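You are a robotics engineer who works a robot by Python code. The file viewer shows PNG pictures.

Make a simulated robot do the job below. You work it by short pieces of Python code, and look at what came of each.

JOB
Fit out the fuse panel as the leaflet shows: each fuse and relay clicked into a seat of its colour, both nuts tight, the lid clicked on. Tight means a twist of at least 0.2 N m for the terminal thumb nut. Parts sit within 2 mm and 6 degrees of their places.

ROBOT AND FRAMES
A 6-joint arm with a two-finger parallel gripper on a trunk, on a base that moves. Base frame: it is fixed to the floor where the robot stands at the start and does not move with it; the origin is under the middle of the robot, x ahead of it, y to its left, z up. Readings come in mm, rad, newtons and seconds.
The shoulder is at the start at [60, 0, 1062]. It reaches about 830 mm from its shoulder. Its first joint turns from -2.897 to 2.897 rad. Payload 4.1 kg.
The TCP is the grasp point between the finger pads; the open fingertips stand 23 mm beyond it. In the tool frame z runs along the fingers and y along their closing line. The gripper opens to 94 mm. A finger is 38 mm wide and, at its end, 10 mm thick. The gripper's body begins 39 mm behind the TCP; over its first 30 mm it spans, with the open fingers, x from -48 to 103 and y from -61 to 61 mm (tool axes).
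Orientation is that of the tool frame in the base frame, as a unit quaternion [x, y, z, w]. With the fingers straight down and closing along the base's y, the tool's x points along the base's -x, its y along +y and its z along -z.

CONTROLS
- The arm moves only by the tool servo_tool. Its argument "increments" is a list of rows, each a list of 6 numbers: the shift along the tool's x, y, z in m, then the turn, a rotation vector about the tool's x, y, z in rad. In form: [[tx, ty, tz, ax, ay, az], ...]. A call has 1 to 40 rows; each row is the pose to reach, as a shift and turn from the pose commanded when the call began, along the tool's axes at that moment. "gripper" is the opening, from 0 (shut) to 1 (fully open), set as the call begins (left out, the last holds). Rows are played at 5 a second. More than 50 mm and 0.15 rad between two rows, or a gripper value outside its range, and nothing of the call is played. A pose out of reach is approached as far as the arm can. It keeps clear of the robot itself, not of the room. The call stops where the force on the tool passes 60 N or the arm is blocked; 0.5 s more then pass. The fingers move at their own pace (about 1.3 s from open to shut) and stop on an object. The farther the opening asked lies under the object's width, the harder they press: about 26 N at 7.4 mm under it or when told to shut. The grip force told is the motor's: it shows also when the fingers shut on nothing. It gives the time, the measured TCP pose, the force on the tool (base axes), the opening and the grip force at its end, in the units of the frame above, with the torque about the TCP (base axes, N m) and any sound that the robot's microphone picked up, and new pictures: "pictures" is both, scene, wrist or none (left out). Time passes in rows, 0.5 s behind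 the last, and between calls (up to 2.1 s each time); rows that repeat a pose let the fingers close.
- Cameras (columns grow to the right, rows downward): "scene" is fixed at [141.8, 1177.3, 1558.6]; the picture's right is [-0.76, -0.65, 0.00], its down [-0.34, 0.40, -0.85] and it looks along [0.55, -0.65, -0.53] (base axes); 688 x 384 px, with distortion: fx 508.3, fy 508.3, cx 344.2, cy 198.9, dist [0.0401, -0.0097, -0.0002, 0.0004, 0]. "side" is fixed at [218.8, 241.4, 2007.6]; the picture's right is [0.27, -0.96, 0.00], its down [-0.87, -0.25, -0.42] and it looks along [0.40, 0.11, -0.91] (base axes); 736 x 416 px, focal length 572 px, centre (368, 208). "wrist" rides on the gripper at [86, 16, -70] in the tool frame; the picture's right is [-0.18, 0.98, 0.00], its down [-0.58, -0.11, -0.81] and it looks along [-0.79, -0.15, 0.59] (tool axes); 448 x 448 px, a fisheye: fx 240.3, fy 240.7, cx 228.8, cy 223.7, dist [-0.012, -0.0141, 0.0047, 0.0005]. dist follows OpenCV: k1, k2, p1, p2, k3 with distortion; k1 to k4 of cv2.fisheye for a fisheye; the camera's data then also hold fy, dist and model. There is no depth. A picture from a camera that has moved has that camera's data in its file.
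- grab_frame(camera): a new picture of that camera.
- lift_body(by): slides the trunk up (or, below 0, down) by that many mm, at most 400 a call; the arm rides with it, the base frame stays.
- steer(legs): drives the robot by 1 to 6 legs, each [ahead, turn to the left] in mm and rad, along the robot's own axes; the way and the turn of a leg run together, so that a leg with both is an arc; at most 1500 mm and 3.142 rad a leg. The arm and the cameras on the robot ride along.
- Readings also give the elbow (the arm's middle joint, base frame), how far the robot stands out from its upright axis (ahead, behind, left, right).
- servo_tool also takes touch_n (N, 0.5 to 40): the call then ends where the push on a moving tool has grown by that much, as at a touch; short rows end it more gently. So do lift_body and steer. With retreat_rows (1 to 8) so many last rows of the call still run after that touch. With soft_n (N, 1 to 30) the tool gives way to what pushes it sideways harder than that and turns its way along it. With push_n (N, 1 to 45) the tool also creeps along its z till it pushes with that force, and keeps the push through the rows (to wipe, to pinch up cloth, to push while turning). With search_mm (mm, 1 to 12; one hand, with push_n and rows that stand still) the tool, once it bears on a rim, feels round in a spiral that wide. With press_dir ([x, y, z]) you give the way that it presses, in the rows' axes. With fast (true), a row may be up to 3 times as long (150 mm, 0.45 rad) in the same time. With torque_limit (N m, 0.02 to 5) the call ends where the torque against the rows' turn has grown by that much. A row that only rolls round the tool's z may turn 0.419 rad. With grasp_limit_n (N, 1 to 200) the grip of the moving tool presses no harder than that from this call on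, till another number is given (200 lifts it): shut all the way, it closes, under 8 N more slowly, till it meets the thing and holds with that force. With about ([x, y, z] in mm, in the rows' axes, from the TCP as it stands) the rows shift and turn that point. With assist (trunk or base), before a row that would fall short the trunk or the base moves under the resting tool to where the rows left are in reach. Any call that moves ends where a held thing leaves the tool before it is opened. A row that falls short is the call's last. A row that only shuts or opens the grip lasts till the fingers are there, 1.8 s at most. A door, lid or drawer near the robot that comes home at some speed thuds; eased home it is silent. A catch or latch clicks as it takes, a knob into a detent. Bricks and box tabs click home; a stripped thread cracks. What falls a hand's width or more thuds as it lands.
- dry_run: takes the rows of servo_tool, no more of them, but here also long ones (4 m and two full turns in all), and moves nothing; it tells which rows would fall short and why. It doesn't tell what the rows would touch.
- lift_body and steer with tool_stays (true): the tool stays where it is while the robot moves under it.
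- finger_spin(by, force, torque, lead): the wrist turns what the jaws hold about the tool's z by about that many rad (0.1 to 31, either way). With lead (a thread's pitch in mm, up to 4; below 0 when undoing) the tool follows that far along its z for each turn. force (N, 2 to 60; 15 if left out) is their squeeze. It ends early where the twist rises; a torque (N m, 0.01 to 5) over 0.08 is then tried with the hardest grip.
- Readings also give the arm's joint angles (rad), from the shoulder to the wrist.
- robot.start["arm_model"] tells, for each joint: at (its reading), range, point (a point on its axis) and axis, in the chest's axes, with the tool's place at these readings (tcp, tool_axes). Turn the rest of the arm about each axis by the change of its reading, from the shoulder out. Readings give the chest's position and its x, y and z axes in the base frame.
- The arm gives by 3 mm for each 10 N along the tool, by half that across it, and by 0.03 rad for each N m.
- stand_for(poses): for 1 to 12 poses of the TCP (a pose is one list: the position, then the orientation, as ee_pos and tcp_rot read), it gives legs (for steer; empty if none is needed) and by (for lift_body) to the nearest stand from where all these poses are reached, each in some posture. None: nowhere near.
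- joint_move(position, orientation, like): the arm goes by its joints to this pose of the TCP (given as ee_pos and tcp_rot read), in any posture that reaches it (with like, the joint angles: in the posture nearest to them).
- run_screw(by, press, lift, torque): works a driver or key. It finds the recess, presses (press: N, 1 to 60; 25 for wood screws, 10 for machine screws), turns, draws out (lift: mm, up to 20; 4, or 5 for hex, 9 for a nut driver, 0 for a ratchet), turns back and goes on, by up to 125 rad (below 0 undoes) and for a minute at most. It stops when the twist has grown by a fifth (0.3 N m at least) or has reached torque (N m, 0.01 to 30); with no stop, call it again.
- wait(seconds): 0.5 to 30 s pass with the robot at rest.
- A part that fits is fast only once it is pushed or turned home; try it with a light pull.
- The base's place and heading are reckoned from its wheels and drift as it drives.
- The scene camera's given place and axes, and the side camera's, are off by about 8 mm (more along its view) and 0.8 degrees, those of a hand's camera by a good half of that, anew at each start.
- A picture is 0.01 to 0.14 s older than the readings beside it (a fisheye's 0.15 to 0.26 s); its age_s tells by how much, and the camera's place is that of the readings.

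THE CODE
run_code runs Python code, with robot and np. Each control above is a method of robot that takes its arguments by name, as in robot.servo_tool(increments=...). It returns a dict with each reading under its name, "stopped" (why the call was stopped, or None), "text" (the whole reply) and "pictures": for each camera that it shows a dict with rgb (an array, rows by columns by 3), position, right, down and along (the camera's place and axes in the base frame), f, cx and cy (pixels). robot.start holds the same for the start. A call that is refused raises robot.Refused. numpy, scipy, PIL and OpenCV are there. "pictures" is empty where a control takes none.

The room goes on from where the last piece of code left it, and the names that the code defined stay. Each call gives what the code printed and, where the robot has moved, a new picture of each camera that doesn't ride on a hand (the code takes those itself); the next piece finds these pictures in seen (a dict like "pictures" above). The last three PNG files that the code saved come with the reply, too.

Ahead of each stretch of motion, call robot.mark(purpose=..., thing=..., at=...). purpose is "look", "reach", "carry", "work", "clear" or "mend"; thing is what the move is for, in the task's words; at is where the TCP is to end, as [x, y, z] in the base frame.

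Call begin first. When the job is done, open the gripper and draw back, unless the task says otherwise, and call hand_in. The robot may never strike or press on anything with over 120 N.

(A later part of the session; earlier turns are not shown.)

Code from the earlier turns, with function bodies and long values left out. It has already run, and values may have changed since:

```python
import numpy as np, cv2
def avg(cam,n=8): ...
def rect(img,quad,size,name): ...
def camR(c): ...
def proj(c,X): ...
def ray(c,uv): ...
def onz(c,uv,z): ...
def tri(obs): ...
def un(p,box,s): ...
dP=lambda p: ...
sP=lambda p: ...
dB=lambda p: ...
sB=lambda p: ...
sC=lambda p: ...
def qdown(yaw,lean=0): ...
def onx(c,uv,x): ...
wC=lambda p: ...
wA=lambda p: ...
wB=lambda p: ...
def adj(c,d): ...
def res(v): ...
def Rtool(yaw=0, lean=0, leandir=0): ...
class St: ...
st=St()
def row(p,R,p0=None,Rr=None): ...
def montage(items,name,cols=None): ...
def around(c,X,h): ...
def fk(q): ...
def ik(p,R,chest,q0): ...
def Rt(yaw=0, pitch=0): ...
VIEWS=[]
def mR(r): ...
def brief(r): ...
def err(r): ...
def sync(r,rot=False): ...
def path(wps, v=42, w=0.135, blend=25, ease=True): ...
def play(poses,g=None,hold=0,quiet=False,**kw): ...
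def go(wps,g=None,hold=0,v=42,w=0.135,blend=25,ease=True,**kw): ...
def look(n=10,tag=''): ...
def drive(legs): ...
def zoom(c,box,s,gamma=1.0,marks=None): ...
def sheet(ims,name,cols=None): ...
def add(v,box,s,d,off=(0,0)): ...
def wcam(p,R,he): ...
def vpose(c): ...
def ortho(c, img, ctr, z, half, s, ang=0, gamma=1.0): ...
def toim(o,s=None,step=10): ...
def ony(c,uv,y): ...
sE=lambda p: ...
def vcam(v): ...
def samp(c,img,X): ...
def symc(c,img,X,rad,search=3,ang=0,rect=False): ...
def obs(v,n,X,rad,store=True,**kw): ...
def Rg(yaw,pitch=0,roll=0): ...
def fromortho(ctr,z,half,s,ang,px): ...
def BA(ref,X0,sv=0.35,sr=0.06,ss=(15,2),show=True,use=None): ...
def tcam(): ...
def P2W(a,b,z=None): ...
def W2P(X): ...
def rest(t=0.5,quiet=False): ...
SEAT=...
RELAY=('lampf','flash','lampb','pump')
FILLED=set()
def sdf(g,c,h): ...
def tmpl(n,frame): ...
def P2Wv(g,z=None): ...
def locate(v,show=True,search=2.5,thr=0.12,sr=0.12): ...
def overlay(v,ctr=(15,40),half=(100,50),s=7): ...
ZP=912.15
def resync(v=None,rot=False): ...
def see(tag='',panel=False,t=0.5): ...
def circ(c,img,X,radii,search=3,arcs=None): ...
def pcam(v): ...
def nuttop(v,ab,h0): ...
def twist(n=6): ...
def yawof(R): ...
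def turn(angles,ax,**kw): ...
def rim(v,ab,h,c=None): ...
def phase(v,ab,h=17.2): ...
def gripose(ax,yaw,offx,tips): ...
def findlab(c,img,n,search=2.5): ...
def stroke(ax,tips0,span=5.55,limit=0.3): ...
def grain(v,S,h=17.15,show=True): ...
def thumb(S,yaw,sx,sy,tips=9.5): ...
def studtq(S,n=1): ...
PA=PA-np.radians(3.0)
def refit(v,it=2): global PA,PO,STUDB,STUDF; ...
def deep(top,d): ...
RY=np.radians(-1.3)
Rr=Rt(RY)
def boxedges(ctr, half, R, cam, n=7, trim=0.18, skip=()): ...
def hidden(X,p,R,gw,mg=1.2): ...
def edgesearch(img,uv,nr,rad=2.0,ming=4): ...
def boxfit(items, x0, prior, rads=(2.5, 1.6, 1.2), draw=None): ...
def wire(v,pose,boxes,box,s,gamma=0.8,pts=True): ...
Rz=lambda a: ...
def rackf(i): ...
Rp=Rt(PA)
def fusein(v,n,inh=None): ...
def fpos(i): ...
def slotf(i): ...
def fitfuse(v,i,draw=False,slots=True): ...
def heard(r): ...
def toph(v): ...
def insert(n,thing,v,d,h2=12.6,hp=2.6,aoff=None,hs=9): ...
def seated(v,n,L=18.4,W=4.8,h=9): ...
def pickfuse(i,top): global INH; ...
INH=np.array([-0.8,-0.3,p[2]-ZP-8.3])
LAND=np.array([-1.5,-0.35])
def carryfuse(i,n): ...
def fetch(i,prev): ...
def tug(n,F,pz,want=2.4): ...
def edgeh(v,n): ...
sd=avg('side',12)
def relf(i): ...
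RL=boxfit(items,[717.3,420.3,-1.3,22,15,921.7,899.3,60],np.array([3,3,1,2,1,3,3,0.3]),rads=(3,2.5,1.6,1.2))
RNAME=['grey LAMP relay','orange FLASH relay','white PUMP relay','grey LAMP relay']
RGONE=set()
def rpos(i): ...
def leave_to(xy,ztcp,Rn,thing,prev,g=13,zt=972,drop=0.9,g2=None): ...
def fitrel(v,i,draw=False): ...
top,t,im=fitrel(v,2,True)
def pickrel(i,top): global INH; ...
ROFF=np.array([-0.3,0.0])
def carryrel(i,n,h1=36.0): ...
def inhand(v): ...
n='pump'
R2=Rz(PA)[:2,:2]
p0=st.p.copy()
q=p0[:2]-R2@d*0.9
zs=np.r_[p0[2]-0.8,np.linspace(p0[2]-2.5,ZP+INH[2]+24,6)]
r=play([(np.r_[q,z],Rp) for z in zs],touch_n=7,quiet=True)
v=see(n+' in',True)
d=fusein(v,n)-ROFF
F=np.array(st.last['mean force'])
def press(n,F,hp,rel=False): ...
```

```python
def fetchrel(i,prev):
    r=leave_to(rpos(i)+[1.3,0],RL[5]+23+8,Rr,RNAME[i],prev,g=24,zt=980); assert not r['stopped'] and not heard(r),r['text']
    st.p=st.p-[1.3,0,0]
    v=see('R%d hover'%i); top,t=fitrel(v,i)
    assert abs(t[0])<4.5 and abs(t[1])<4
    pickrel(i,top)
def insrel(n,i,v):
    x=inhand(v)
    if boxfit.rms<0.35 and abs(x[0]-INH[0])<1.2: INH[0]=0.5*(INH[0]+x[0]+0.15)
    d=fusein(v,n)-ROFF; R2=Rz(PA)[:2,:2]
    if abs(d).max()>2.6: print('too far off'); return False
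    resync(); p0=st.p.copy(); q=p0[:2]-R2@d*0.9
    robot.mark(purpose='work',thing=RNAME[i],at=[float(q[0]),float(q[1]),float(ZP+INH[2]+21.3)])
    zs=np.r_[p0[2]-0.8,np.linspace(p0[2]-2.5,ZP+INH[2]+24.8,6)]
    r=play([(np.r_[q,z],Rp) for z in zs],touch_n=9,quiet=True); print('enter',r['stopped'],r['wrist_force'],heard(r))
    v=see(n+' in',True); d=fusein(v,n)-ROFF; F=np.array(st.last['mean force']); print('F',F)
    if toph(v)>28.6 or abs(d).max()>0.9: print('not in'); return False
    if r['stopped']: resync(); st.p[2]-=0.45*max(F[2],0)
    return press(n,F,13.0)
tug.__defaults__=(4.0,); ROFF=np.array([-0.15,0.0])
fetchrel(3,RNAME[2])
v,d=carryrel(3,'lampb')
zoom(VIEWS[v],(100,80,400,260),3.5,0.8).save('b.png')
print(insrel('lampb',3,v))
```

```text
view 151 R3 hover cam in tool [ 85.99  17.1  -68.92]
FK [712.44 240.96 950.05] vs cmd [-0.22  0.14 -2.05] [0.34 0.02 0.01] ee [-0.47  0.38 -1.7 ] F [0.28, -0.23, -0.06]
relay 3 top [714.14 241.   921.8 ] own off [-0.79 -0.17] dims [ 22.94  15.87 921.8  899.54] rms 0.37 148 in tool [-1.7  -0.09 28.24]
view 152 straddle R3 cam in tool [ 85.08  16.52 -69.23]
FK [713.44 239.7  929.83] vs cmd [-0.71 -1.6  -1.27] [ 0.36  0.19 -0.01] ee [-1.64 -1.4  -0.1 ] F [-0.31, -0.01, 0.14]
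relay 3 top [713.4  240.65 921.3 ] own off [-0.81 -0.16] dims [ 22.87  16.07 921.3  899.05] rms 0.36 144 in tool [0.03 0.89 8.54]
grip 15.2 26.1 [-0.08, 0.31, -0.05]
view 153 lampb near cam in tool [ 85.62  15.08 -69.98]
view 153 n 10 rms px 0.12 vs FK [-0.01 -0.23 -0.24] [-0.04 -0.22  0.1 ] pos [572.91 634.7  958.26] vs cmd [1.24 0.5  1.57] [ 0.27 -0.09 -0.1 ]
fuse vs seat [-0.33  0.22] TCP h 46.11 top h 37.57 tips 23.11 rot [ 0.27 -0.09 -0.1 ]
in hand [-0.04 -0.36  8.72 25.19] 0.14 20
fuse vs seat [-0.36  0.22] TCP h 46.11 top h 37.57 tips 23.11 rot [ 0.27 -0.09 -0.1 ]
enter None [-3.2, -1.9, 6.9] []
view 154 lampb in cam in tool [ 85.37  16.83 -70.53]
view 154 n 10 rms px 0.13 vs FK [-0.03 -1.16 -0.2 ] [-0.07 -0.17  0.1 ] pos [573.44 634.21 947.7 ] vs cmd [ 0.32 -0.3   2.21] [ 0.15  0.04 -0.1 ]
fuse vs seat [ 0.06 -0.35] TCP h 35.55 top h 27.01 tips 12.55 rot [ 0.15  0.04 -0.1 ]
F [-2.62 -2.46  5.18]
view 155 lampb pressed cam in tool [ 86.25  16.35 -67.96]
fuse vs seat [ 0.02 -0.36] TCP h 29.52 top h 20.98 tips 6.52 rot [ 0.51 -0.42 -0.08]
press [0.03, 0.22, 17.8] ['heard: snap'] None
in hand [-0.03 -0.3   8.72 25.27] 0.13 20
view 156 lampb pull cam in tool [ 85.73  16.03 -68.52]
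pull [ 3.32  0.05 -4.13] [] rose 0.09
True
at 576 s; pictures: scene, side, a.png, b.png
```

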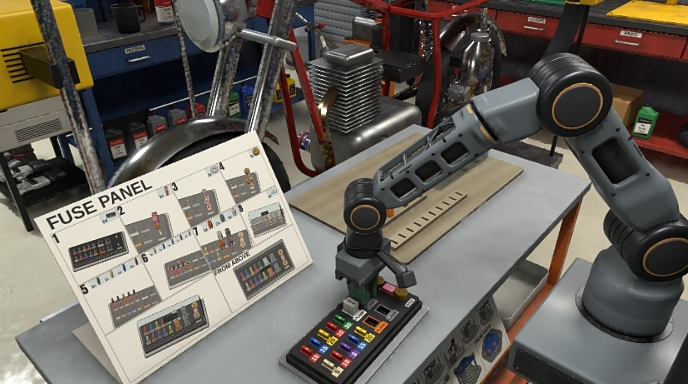

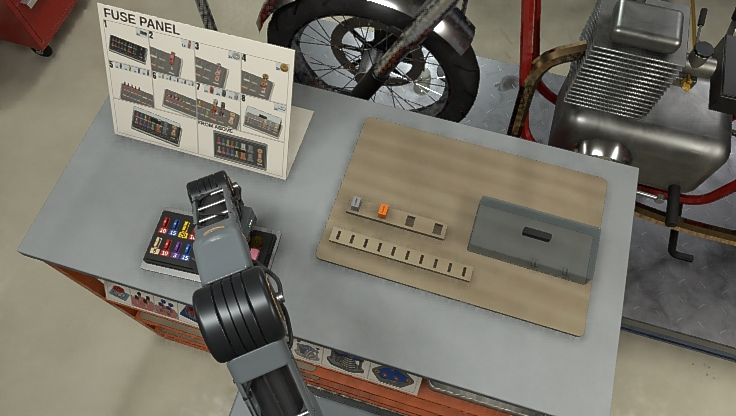

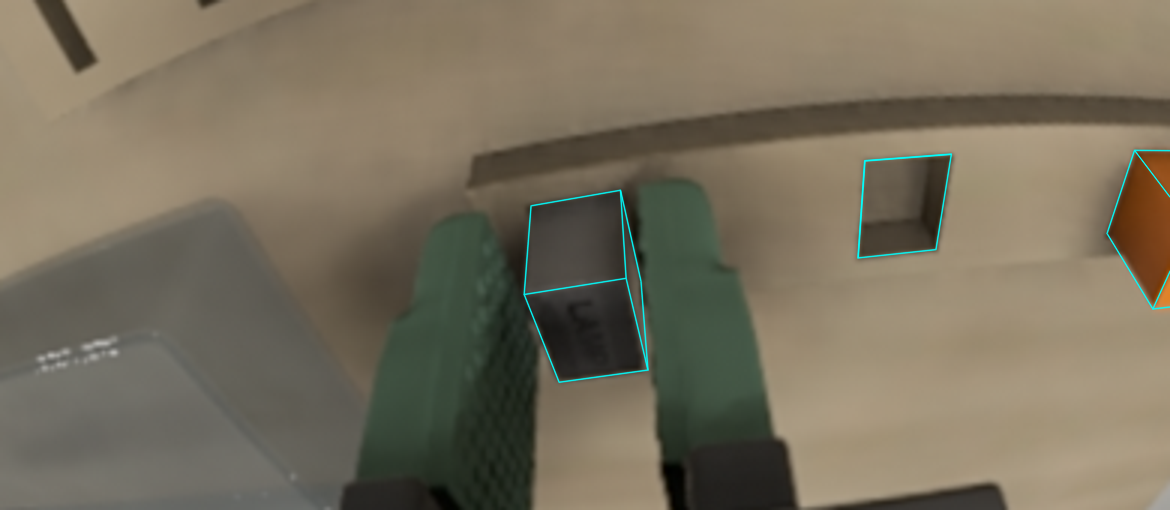

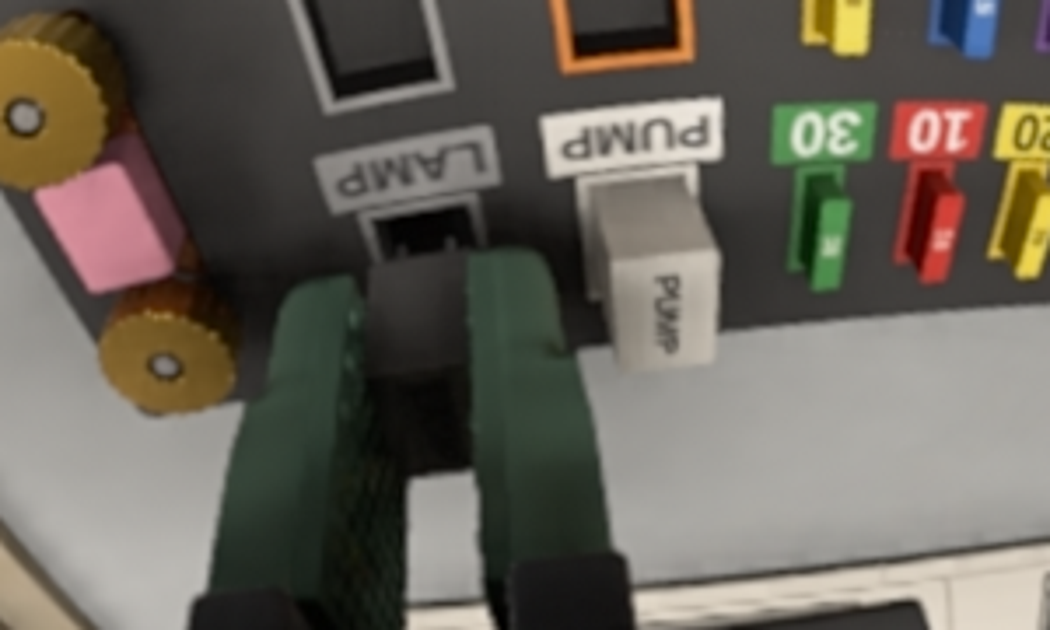

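```python
def fetchrel(i,prev):
    r=leave_to(rpos(i)+[1.3,0],RL[5]+23+9,Rr,RNAME[i],prev,g=24,zt=985); assert not r['stopped'] and not heard(r),r['text']
    st.p=st.p-[1.3,0,0]
    v=see('R%d hover'%i); top,t=fitrel(v,i)
    assert abs(t[0])<4.5 and abs(t[1])<4
    pickrel(i,top)
fetchrel(1,RNAME[3])
v,d=carryrel(1,'flash')
zoom(VIEWS[v],(100,80,400,260),3.5,0.8).save('b.png')
print(insrel('flash',1,v))
```

```text
view 157 R1 hover cam in tool [ 84.88  15.15 -71.34]
FK [716.87 359.61 952.05] vs cmd [ 1.35 -1.16 -1.05] [ 0.24 -0.02 -0.04] ee [-0.02 -1.07 -1.9 ] F [-0.11, -0.4, -0.18]
relay 1 top [716.17 360.78 922.39] own off [-0.19  0.53] dims [ 22.92  15.74 922.39 900.3 ] rms 0.35 176 in tool [ 0.74  1.03 29.67]
view 158 straddle R1 cam in tool [ 85.69  15.23 -69.64]
FK [717.51 360.65 933.07] vs cmd [ 1.34 -0.43  1.38] [ 0.23 -0.02 -0.05] ee [0.03 0.42 1.01] F [0.6, 0.26, -0.4]
relay 1 top [716.07 361.07 922.56] own off [-0.25  0.63] dims [ 22.97  15.77 922.56 900.6 ] rms 0.34 175 in tool [ 1.46  0.35 10.5 ]
grip 15.1 25.7 [-0.51, 0.4, 0.13]
view 159 flash near cam in tool [ 85.66  15.78 -69.57]
view 159 n 11 rms px 0.08 vs FK [-0.07 -0.14 -0.69] [-0.02 -0.18  0.06] pos [526.1  668.15 958.18] vs cmd [ 0.94  0.48 -0.48] [ 0.33 -0.2  -0.07]
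fuse vs seat [-0.57  0.25] TCP h 46.03 top h 35.52 tips 23.03 rot [ 0.33 -0.2  -0.07]
in hand [ 0.98 -0.31 10.18 25.26] 0.17 21
fuse vs seat [-0.41  0.25] TCP h 46.03 top h 35.52 tips 23.03 rot [ 0.33 -0.2  -0.07]
enter None [-2.0, -2.3, 5.0] []
view 160 flash in cam in tool [ 85.35  15.64 -70.88]
view 160 n 11 rms px 0.08 vs FK [-0.05 -0.45  0.32] [ 0.08 -0.22  0.08] pos [526.15 667.86 949.78] vs cmd [-0.19 -0.08  2.32] [ 0.21 -0.04 -0.06]
fuse vs seat [-0.46 -0.1 ] TCP h 37.63 top h 27.12 tips 14.63 rot [ 0.21 -0.04 -0.06]
F [-2.04 -2.22  4.25]
view 161 flash pressed cam in tool [ 85.29  14.76 -70.32]
fuse vs seat [-0.5  -0.21] TCP h 31.27 top h 20.76 tips 8.27 rot [ 0.66 -0.37 -0.06]
press [-1.41, 0.35, 13.67] ['heard: snap'] None
in hand [ 0.84 -0.27 10.33 25.37] 0.22 21
view 162 flash pull cam in tool [ 85.58  15.04 -70.18]
pull [-0.31  0.22 -2.63] [] rose 0.02
True
at 593 s; pictures: scene, side, a.png, b.png
```

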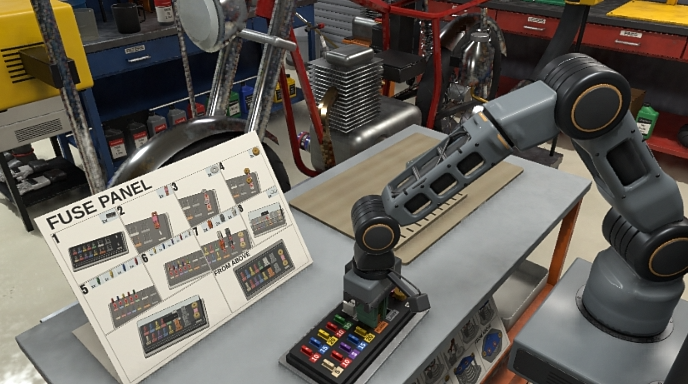

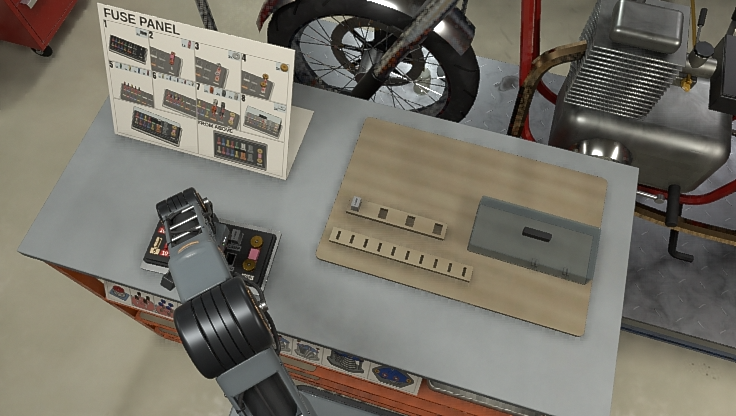

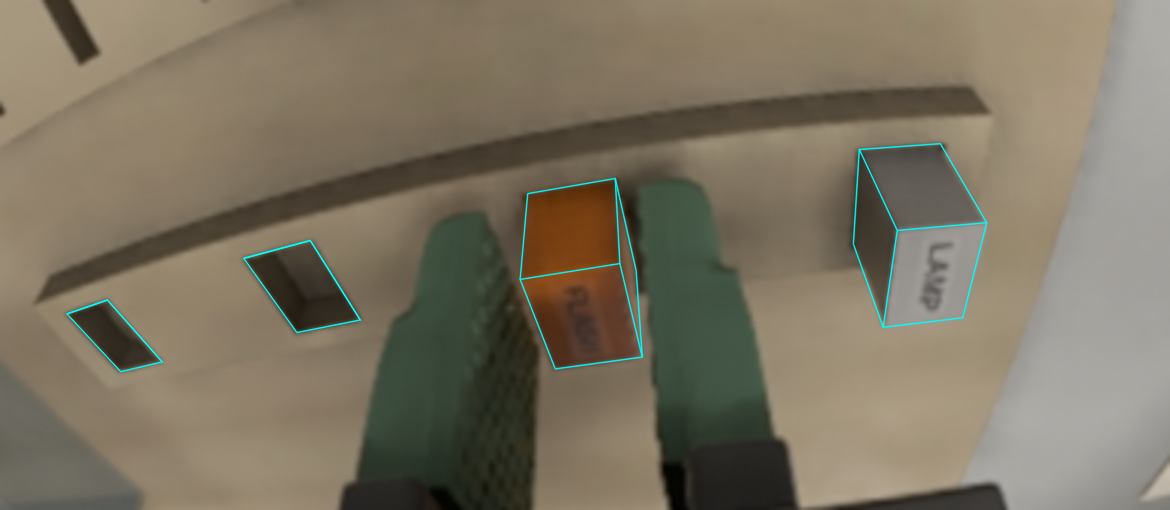

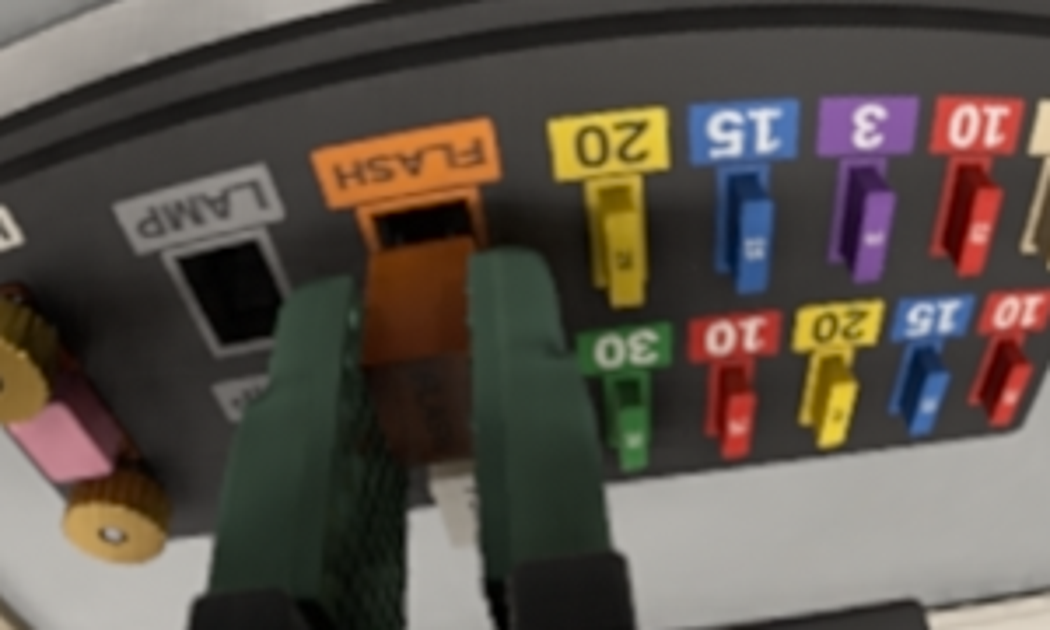

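```python
RL[5]+=0.6; RL[6]+=0.6
fetchrel(0,RNAME[1])
v,d=carryrel(0,'lampf')
zoom(VIEWS[v],(100,80,400,260),3.5,0.8).save('b.png')
print(insrel('lampf',0,v))
```

```text
view 163 R0 hover cam in tool [ 85.17  16.14 -70.3 ]
FK [716.76 420.04 953.14] vs cmd [-0.18 -0.7  -0.56] [ 0.17 -0.12 -0.09] ee [-1.04 -0.84 -1.1 ] F [-0.15, 0.08, -0.16]
relay 0 top [716.78 420.65 922.18] own off [-0.41  0.1 ] dims [ 22.91  15.77 922.18 900.37] rms 0.31 114 in tool [ 0.06  0.53 30.95]
view 164 straddle R0 cam in tool [ 84.84  15.25 -71.2 ]
FK [716.54 421.33 929.63] vs cmd [-0.25  0.37 -1.85] [ 0.23  0.01 -0.05] ee [-0.59  0.15 -1.48] F [-0.09, 0.38, 0.08]
relay 0 top [716.12 421.77 922.02] own off [-0.53  0.25] dims [ 22.63  16.02 922.02 899.71] rms 0.28 109 in tool [0.43 0.4  7.61]
grip 15.0 26.2 [0.11, 0.09, -0.2]
view 165 lampf near cam in tool [ 86.03  16.48 -70.47]
view 165 n 11 rms px 0.07 vs FK [ 0.39 -0.24 -0.02] [ 0.04 -0.22  0.11] pos [526.73 631.99 957.04] vs cmd [0.6  0.33 1.28] [ 0.31  0.06 -0.12]
fuse vs seat [-1.05  0.11] TCP h 44.89 top h 37.28 tips 21.89 rot [ 0.31  0.06 -0.12]
in hand [ 1.59 -0.3   5.26 24.67] 0.46 19
fuse vs seat [-1.05  0.11] TCP h 44.89 top h 37.28 tips 21.89 rot [ 0.31  0.06 -0.12]
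enter None [-4.0, -0.6, 5.8] []
view 166 lampf in cam in tool [ 85.61  15.94 -70.89]
view 166 n 11 rms px 0.07 vs FK [-0.56 -0.26 -0.39] [ 0.04 -0.13  0.03] pos [526.67 631.5  947.48] vs cmd [-0.88 -0.44  2.91] [ 0.32  0.31 -0.1 ]
fuse vs seat [-1.27 -0.36] TCP h 35.33 top h 27.71 tips 12.33 rot [ 0.32  0.31 -0.1 ]
F [-3.82 -0.37  5.98]
not in
False
at 607 s; pictures: scene, side, a.png, b.png
```

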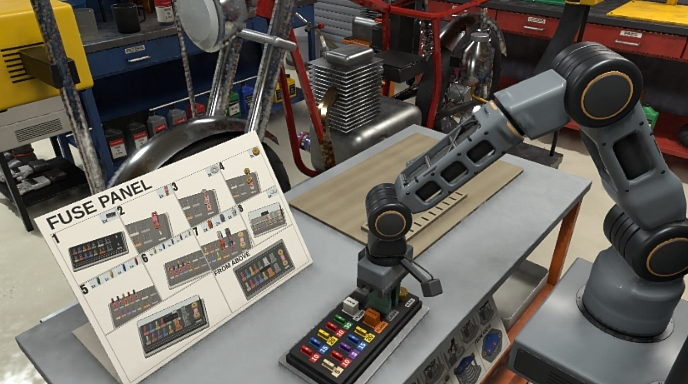

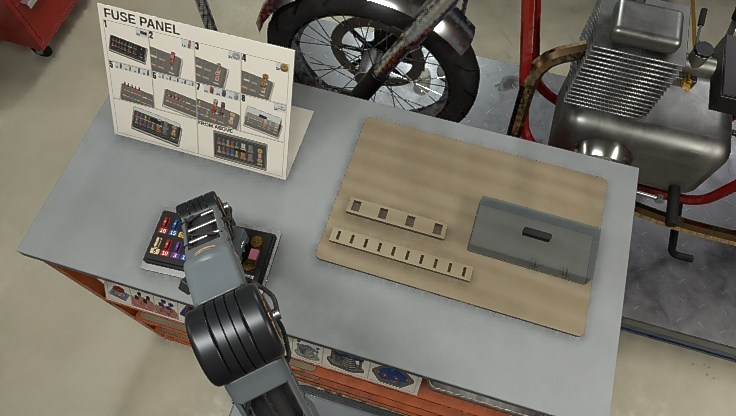

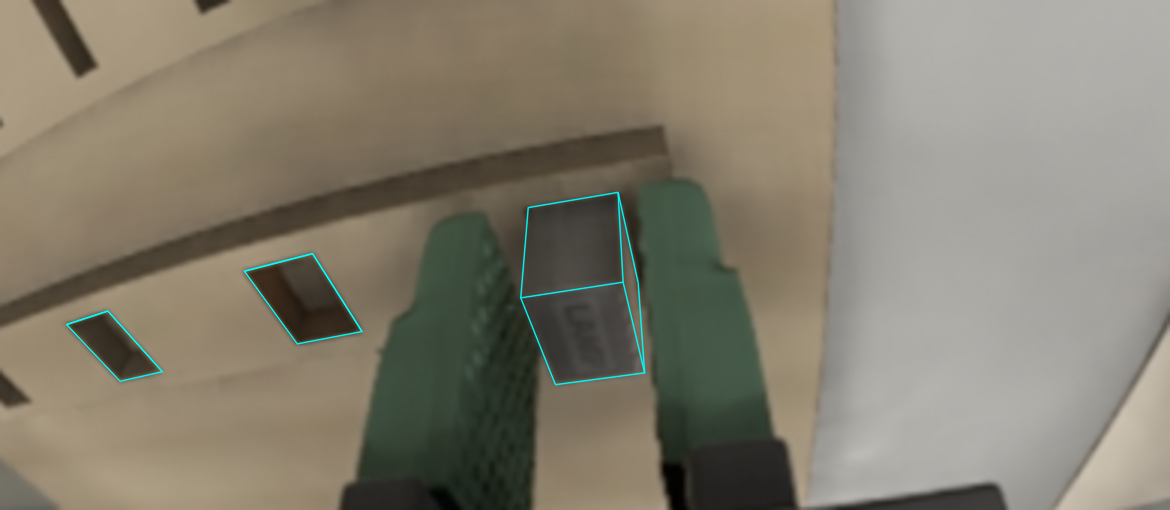

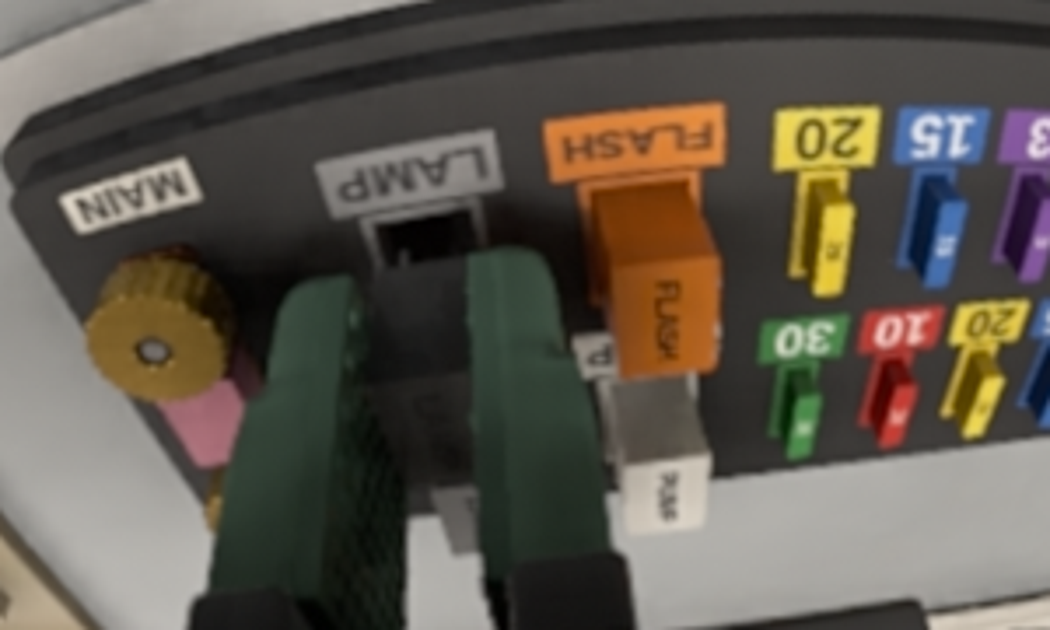

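```python
sheet([zoom(VIEWS[k],(180,130,270,220),6,0.5) for k in (154,166)],'a.png')
INH0=INH.copy()
for x0,z0 in ((-0.5,8.3),(0,8.0)):
    INH=np.array([x0,-0.3,z0])
    fn=lambda x:(np.array([x[0],-0.3,x[1]+25.25/2]),np.array([22.7,15.8,25.25])/2,np.eye(3))
    for k in (165,166):
        x=boxfit([(k,(np.zeros(3),np.eye(3)),fn,())],[x0,z0],np.array([1,1.]),rads=(1.5,1.2)); print(k,x,boxfit.rms,boxfit.n)
INH=INH0
```

```text
165 [-1.28  8.48] 0.22239997422182323 16
166 [0.04 7.83] 0.3446765669797536 9
165 [-0.95  8.05] 0.2662304321129524 17
166 [1.94 6.7 ] 0.2359767924881267 10
at 607 s; pictures: a.png
```

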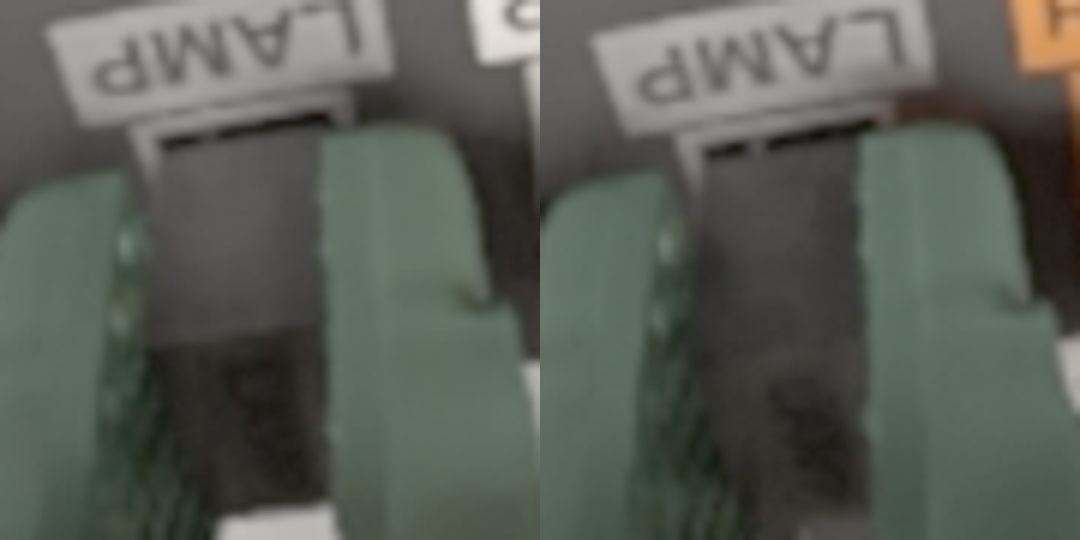

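```python
INH=np.array([-0.8,-0.3,8.3])
print(press('lampf',np.array([-3.8,-0.4,6.0]),13.0))
zoom(VIEWS[-1],(60,60,420,280),3,0.8).save('b.png')
```

```text
view 167 lampf pressed cam in tool [ 85.69  15.3  -70.2 ]
fuse vs seat [-0.22 -0.23] TCP h 29.42 top h 21.12 tips 6.42 rot [ 0.42 -0.24 -0.15]
press [-1.84, -2.0, 18.93] ['heard: snap'] None
in hand [-0.79 -0.29  8.42 25.08] 0.28 16
view 168 lampf pull cam in tool [ 84.13  16.66 -68.71]
pull [-0.15 -0.4  -4.47] [] rose 0.14
True
at 609 s; pictures: scene, side, b.png
```

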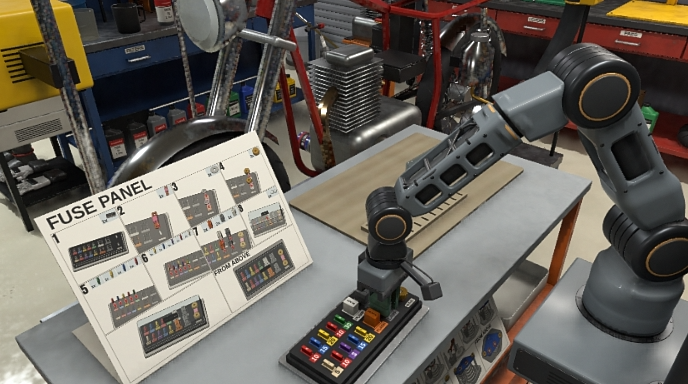

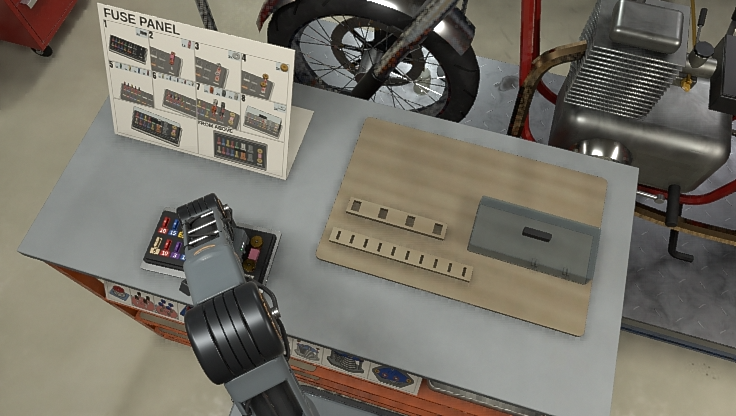

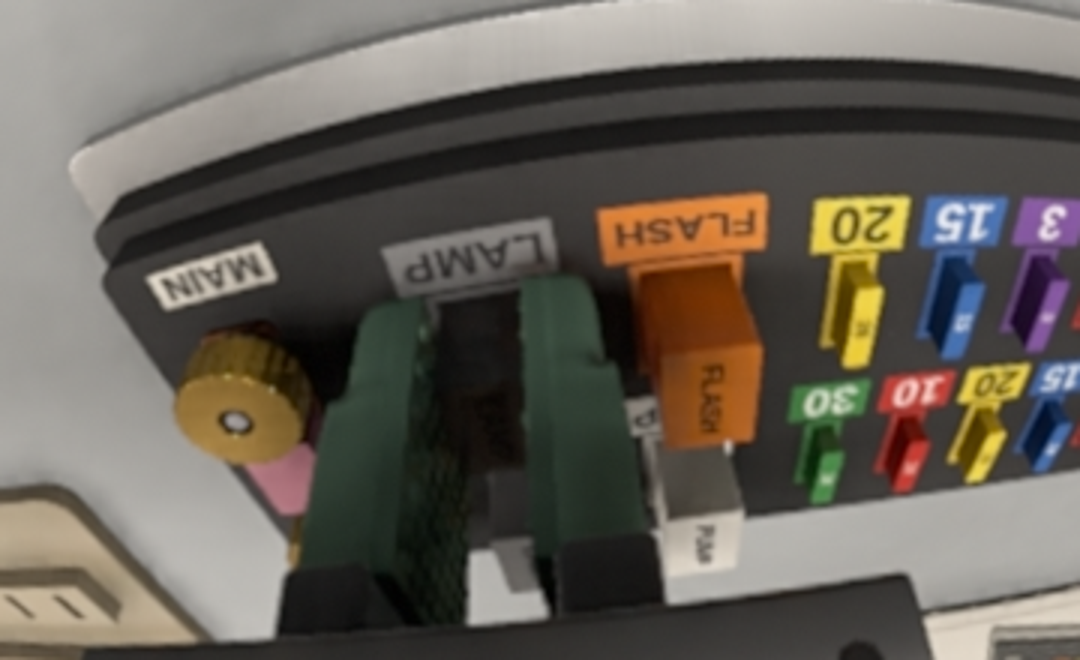

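```python
FS=set(FILLED); FILLED.clear()
for v in (67,70,73): locate(v,show=False)
FILLED.update(FS)
ims=[]
for v in (67,70,73,116,153,165):
    o=ortho(pcam(v),VIEWS[v]['rgb'],P2W(15,52),ZP,(140,75),2.6,PA,0.6); ims.append(toim(o,2.6,20))
sheet(ims,'a.png',2)
ims=[toim(ortho(sd,sd['rgb'],(741,45),931,(150,80),3.5,RY,1.0),3.5,20)] 
for v in (138,151,44,45):
    ims.append(toim(ortho(vcam(v),VIEWS[v]['rgb'],(741,45),931,(150,80),2.2,RY,0.9),2.2,20))
sheet(ims[1:],'b.png',2); ims[0].save('c.png')
```

```text
at 609 s; pictures: a.png, b.png, c.png
```

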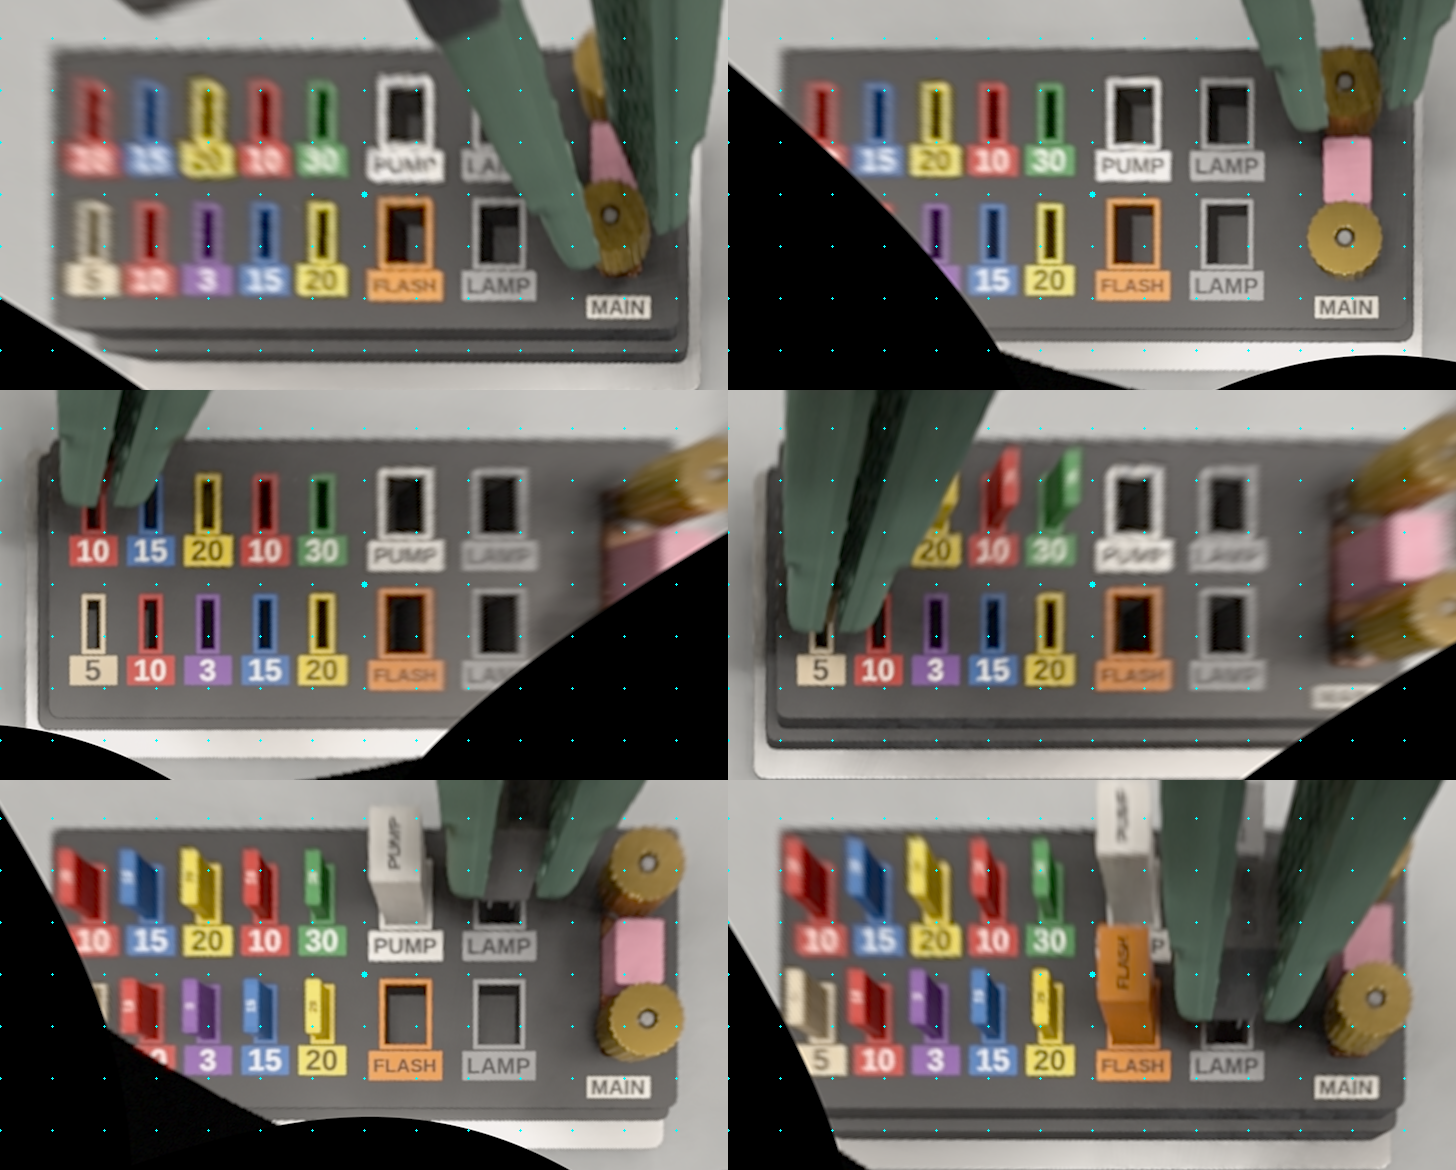

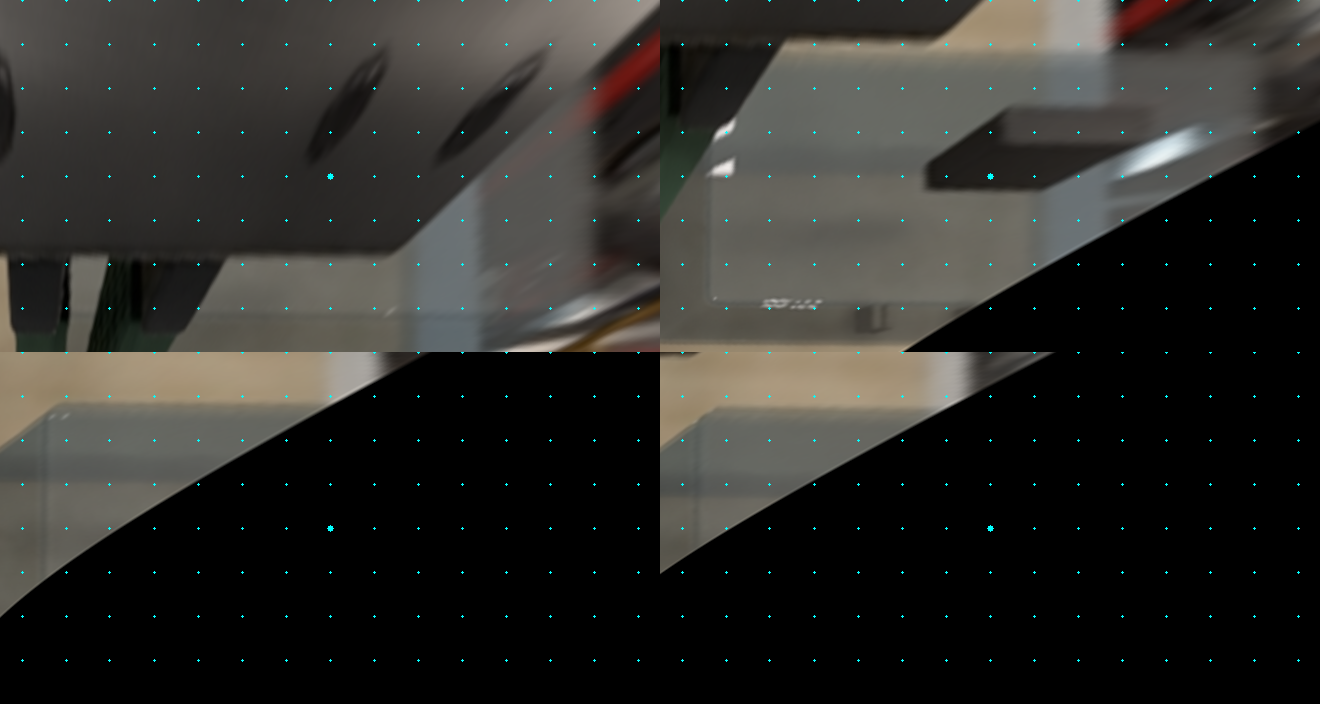

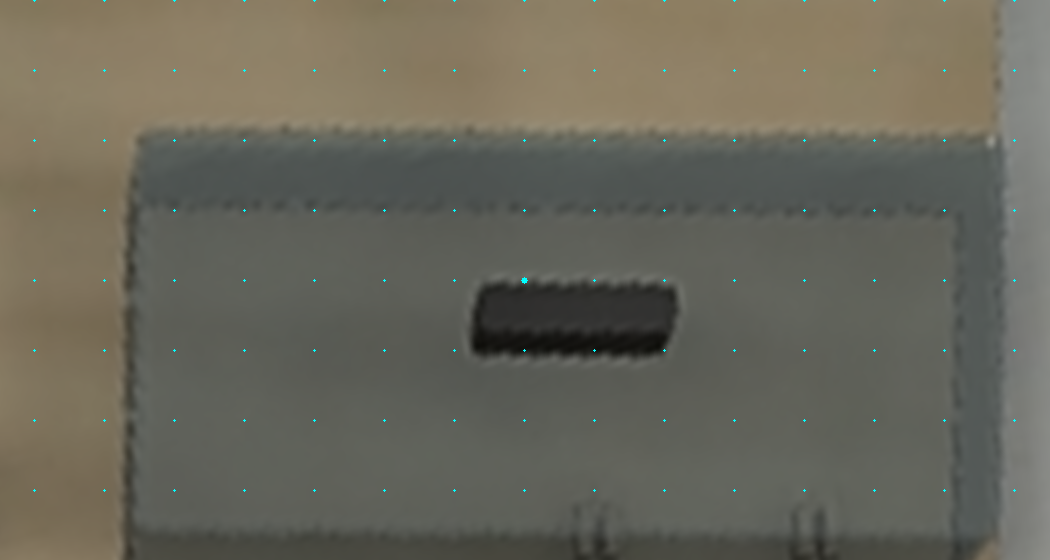

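```python
def plat(x): return np.r_[P2W(x[0],x[1])[:2],ZP-x[5]/2],np.array([x[2],x[3],x[5]])/2,Rz(PA+np.radians(x[4]))
VERT=((2,-1,-1),(2,-1,1),(2,1,-1),(2,1,1))
vs=(67,70,73,116,122,128,134,140,146,153,159,165)
_be=boxedges
def boxedges(ctr,half,R,cam,n=7,trim=0.18,skip=()):
    if max(half)>40 and n==7: return _be(ctr,half,R,cam,n=30,trim=0.04,skip=skip)
    return _be(ctr,half,R,cam,n=n,trim=trim,skip=skip)
PL=boxfit([(v,VIEWS[v]['pose'],plat,VERT) for v in vs],[17.5,52,107.6,240.5,0,8],np.array([2,2,2,2,.2,3]),rads=(2,1.5,1.2)); print(PL,boxfit.sd,boxfit.rms,boxfit.n)
sheet([wire(v,VIEWS[v]['pose'],[plat(PL)],(0,0,448,270),1.6,0.6) for v in (67,73,116,165)],'a.png',2)
dr=robot.dry_run(increments=[row(np.array([741,45,990.]),Rr),row(np.array([741,45,956.]),Rr)]); print(dr['text'][:400])
```

```text
[ 17.53  52.04 107.51 241.52  -0.05  10.25] [0.02 0.02 0.03 0.04 0.01 0.05] 0.35444776436391245 1337
every row is in reach
at 609 s; pictures: scene, side, a.png
```

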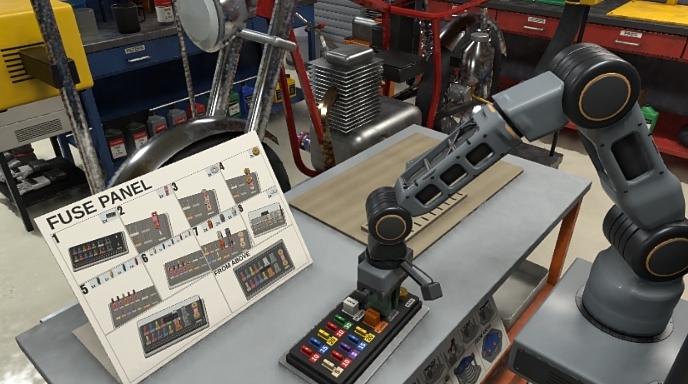

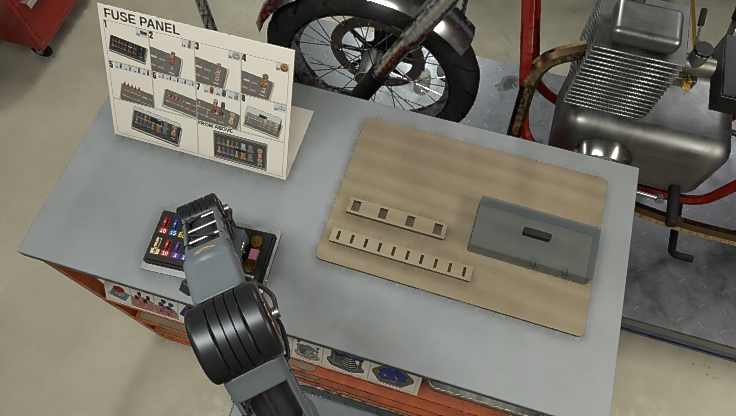

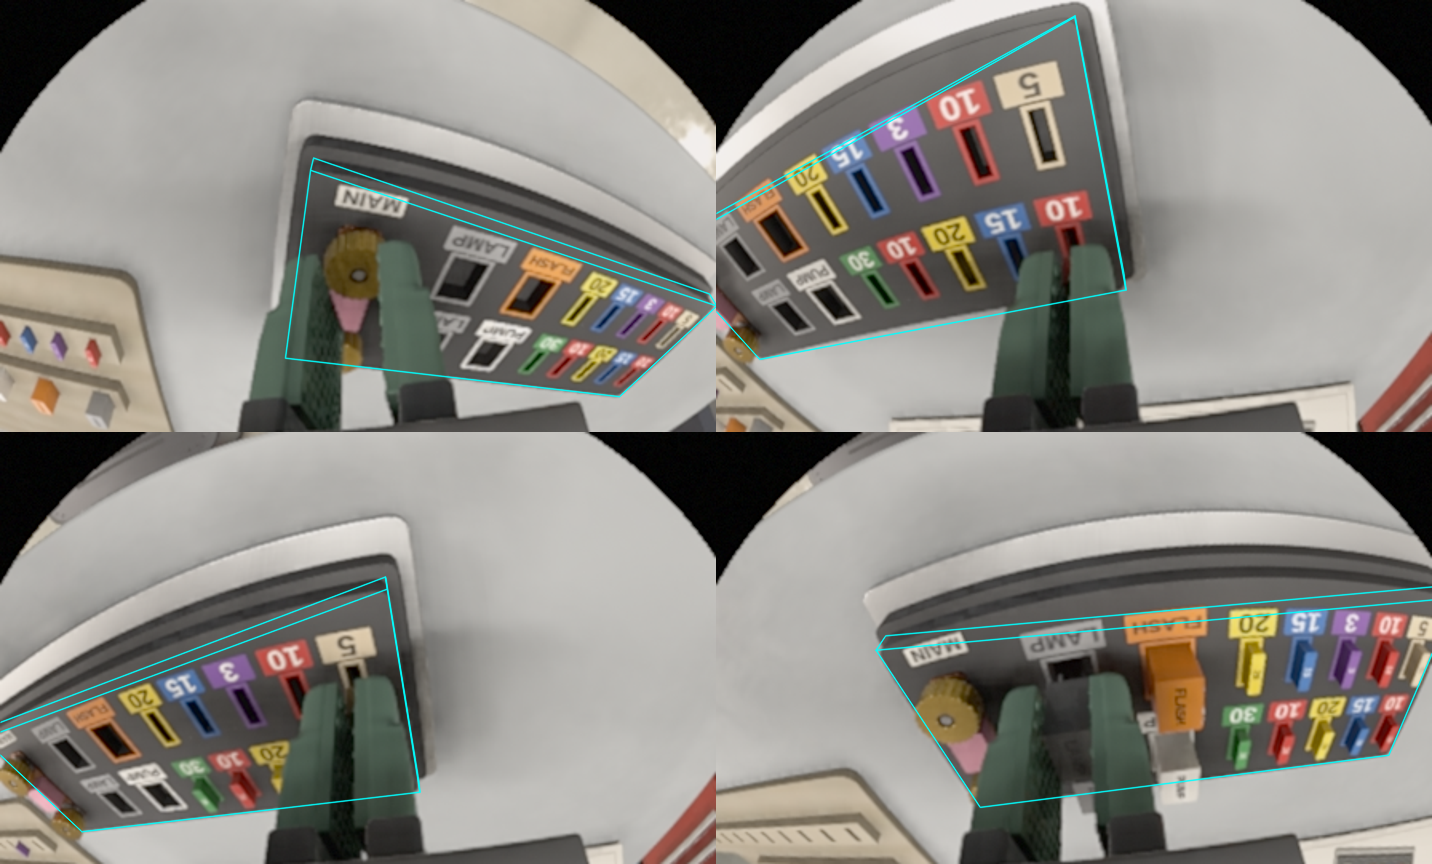

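```python
robot.mark(purpose='clear',thing=RNAME[0],at=[float(st.p[0]),float(st.p[1]),975.])
r=play([(st.p-[0,0,1.5],st.R)],g=23,quiet=True); print(r['grip_width'],heard(r))
if r['gripper_force']>3 or r['grip_width']<19: rest(0.5,True)
r=play([(st.p+[0,0,d],st.R) for d in (5,15,25)],quiet=True); print(heard(r))
hov=np.array([742.,45.5,979]); p0=st.p.copy(); u=(hov-p0)[:2]; u/=np.linalg.norm(u)
robot.mark(purpose='reach',thing='lid',at=[741.,45.5,956.])
r=go([(np.r_[p0[:2]+u*30,990],st.R),(np.r_[hov[:2]-u*60,997],Rr),(np.r_[hov[:2]-u*3,991],Rr),(hov,Rr)],g=72,v=44,blend=16,hold=1)
v=see('lid hover')
zoom(VIEWS[v],(0,0,448,448),2.4,0.9).save('a.png')
```

```text
22.7 []
[]
time_s: 615.0 | ee_pos: [737.6, 43.6, 977.1] | wrist_force: [-0.4, -0.4, 0.3] | torque: [-0.02, -0.01, 0.0] | grip_width: 71.9 | gripper_force: 0.1 | joint angles: [0.487, 0.942, 0.0, 0.922, 0.003, 1.285, -0.473] | joints allow a turn about the tool's z of: [3.491, -2.443] | robot x, y, heading: [145.4, 331.2, -0.009]
   err [-4.4 -1.9 -1.9] [ 0.23  0.23 -0.08]
view 169 lid hover cam in tool [ 85.22  17.15 -70.69]
FK [738.56  44.53 977.41] vs cmd [-3.44 -0.97 -1.59] [0.29 0.19 0.07] ee [-4.3 -1.6 -1.8] F [0.0, -0.19, 0.01]
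at 615 s; pictures: scene, side, a.png
```

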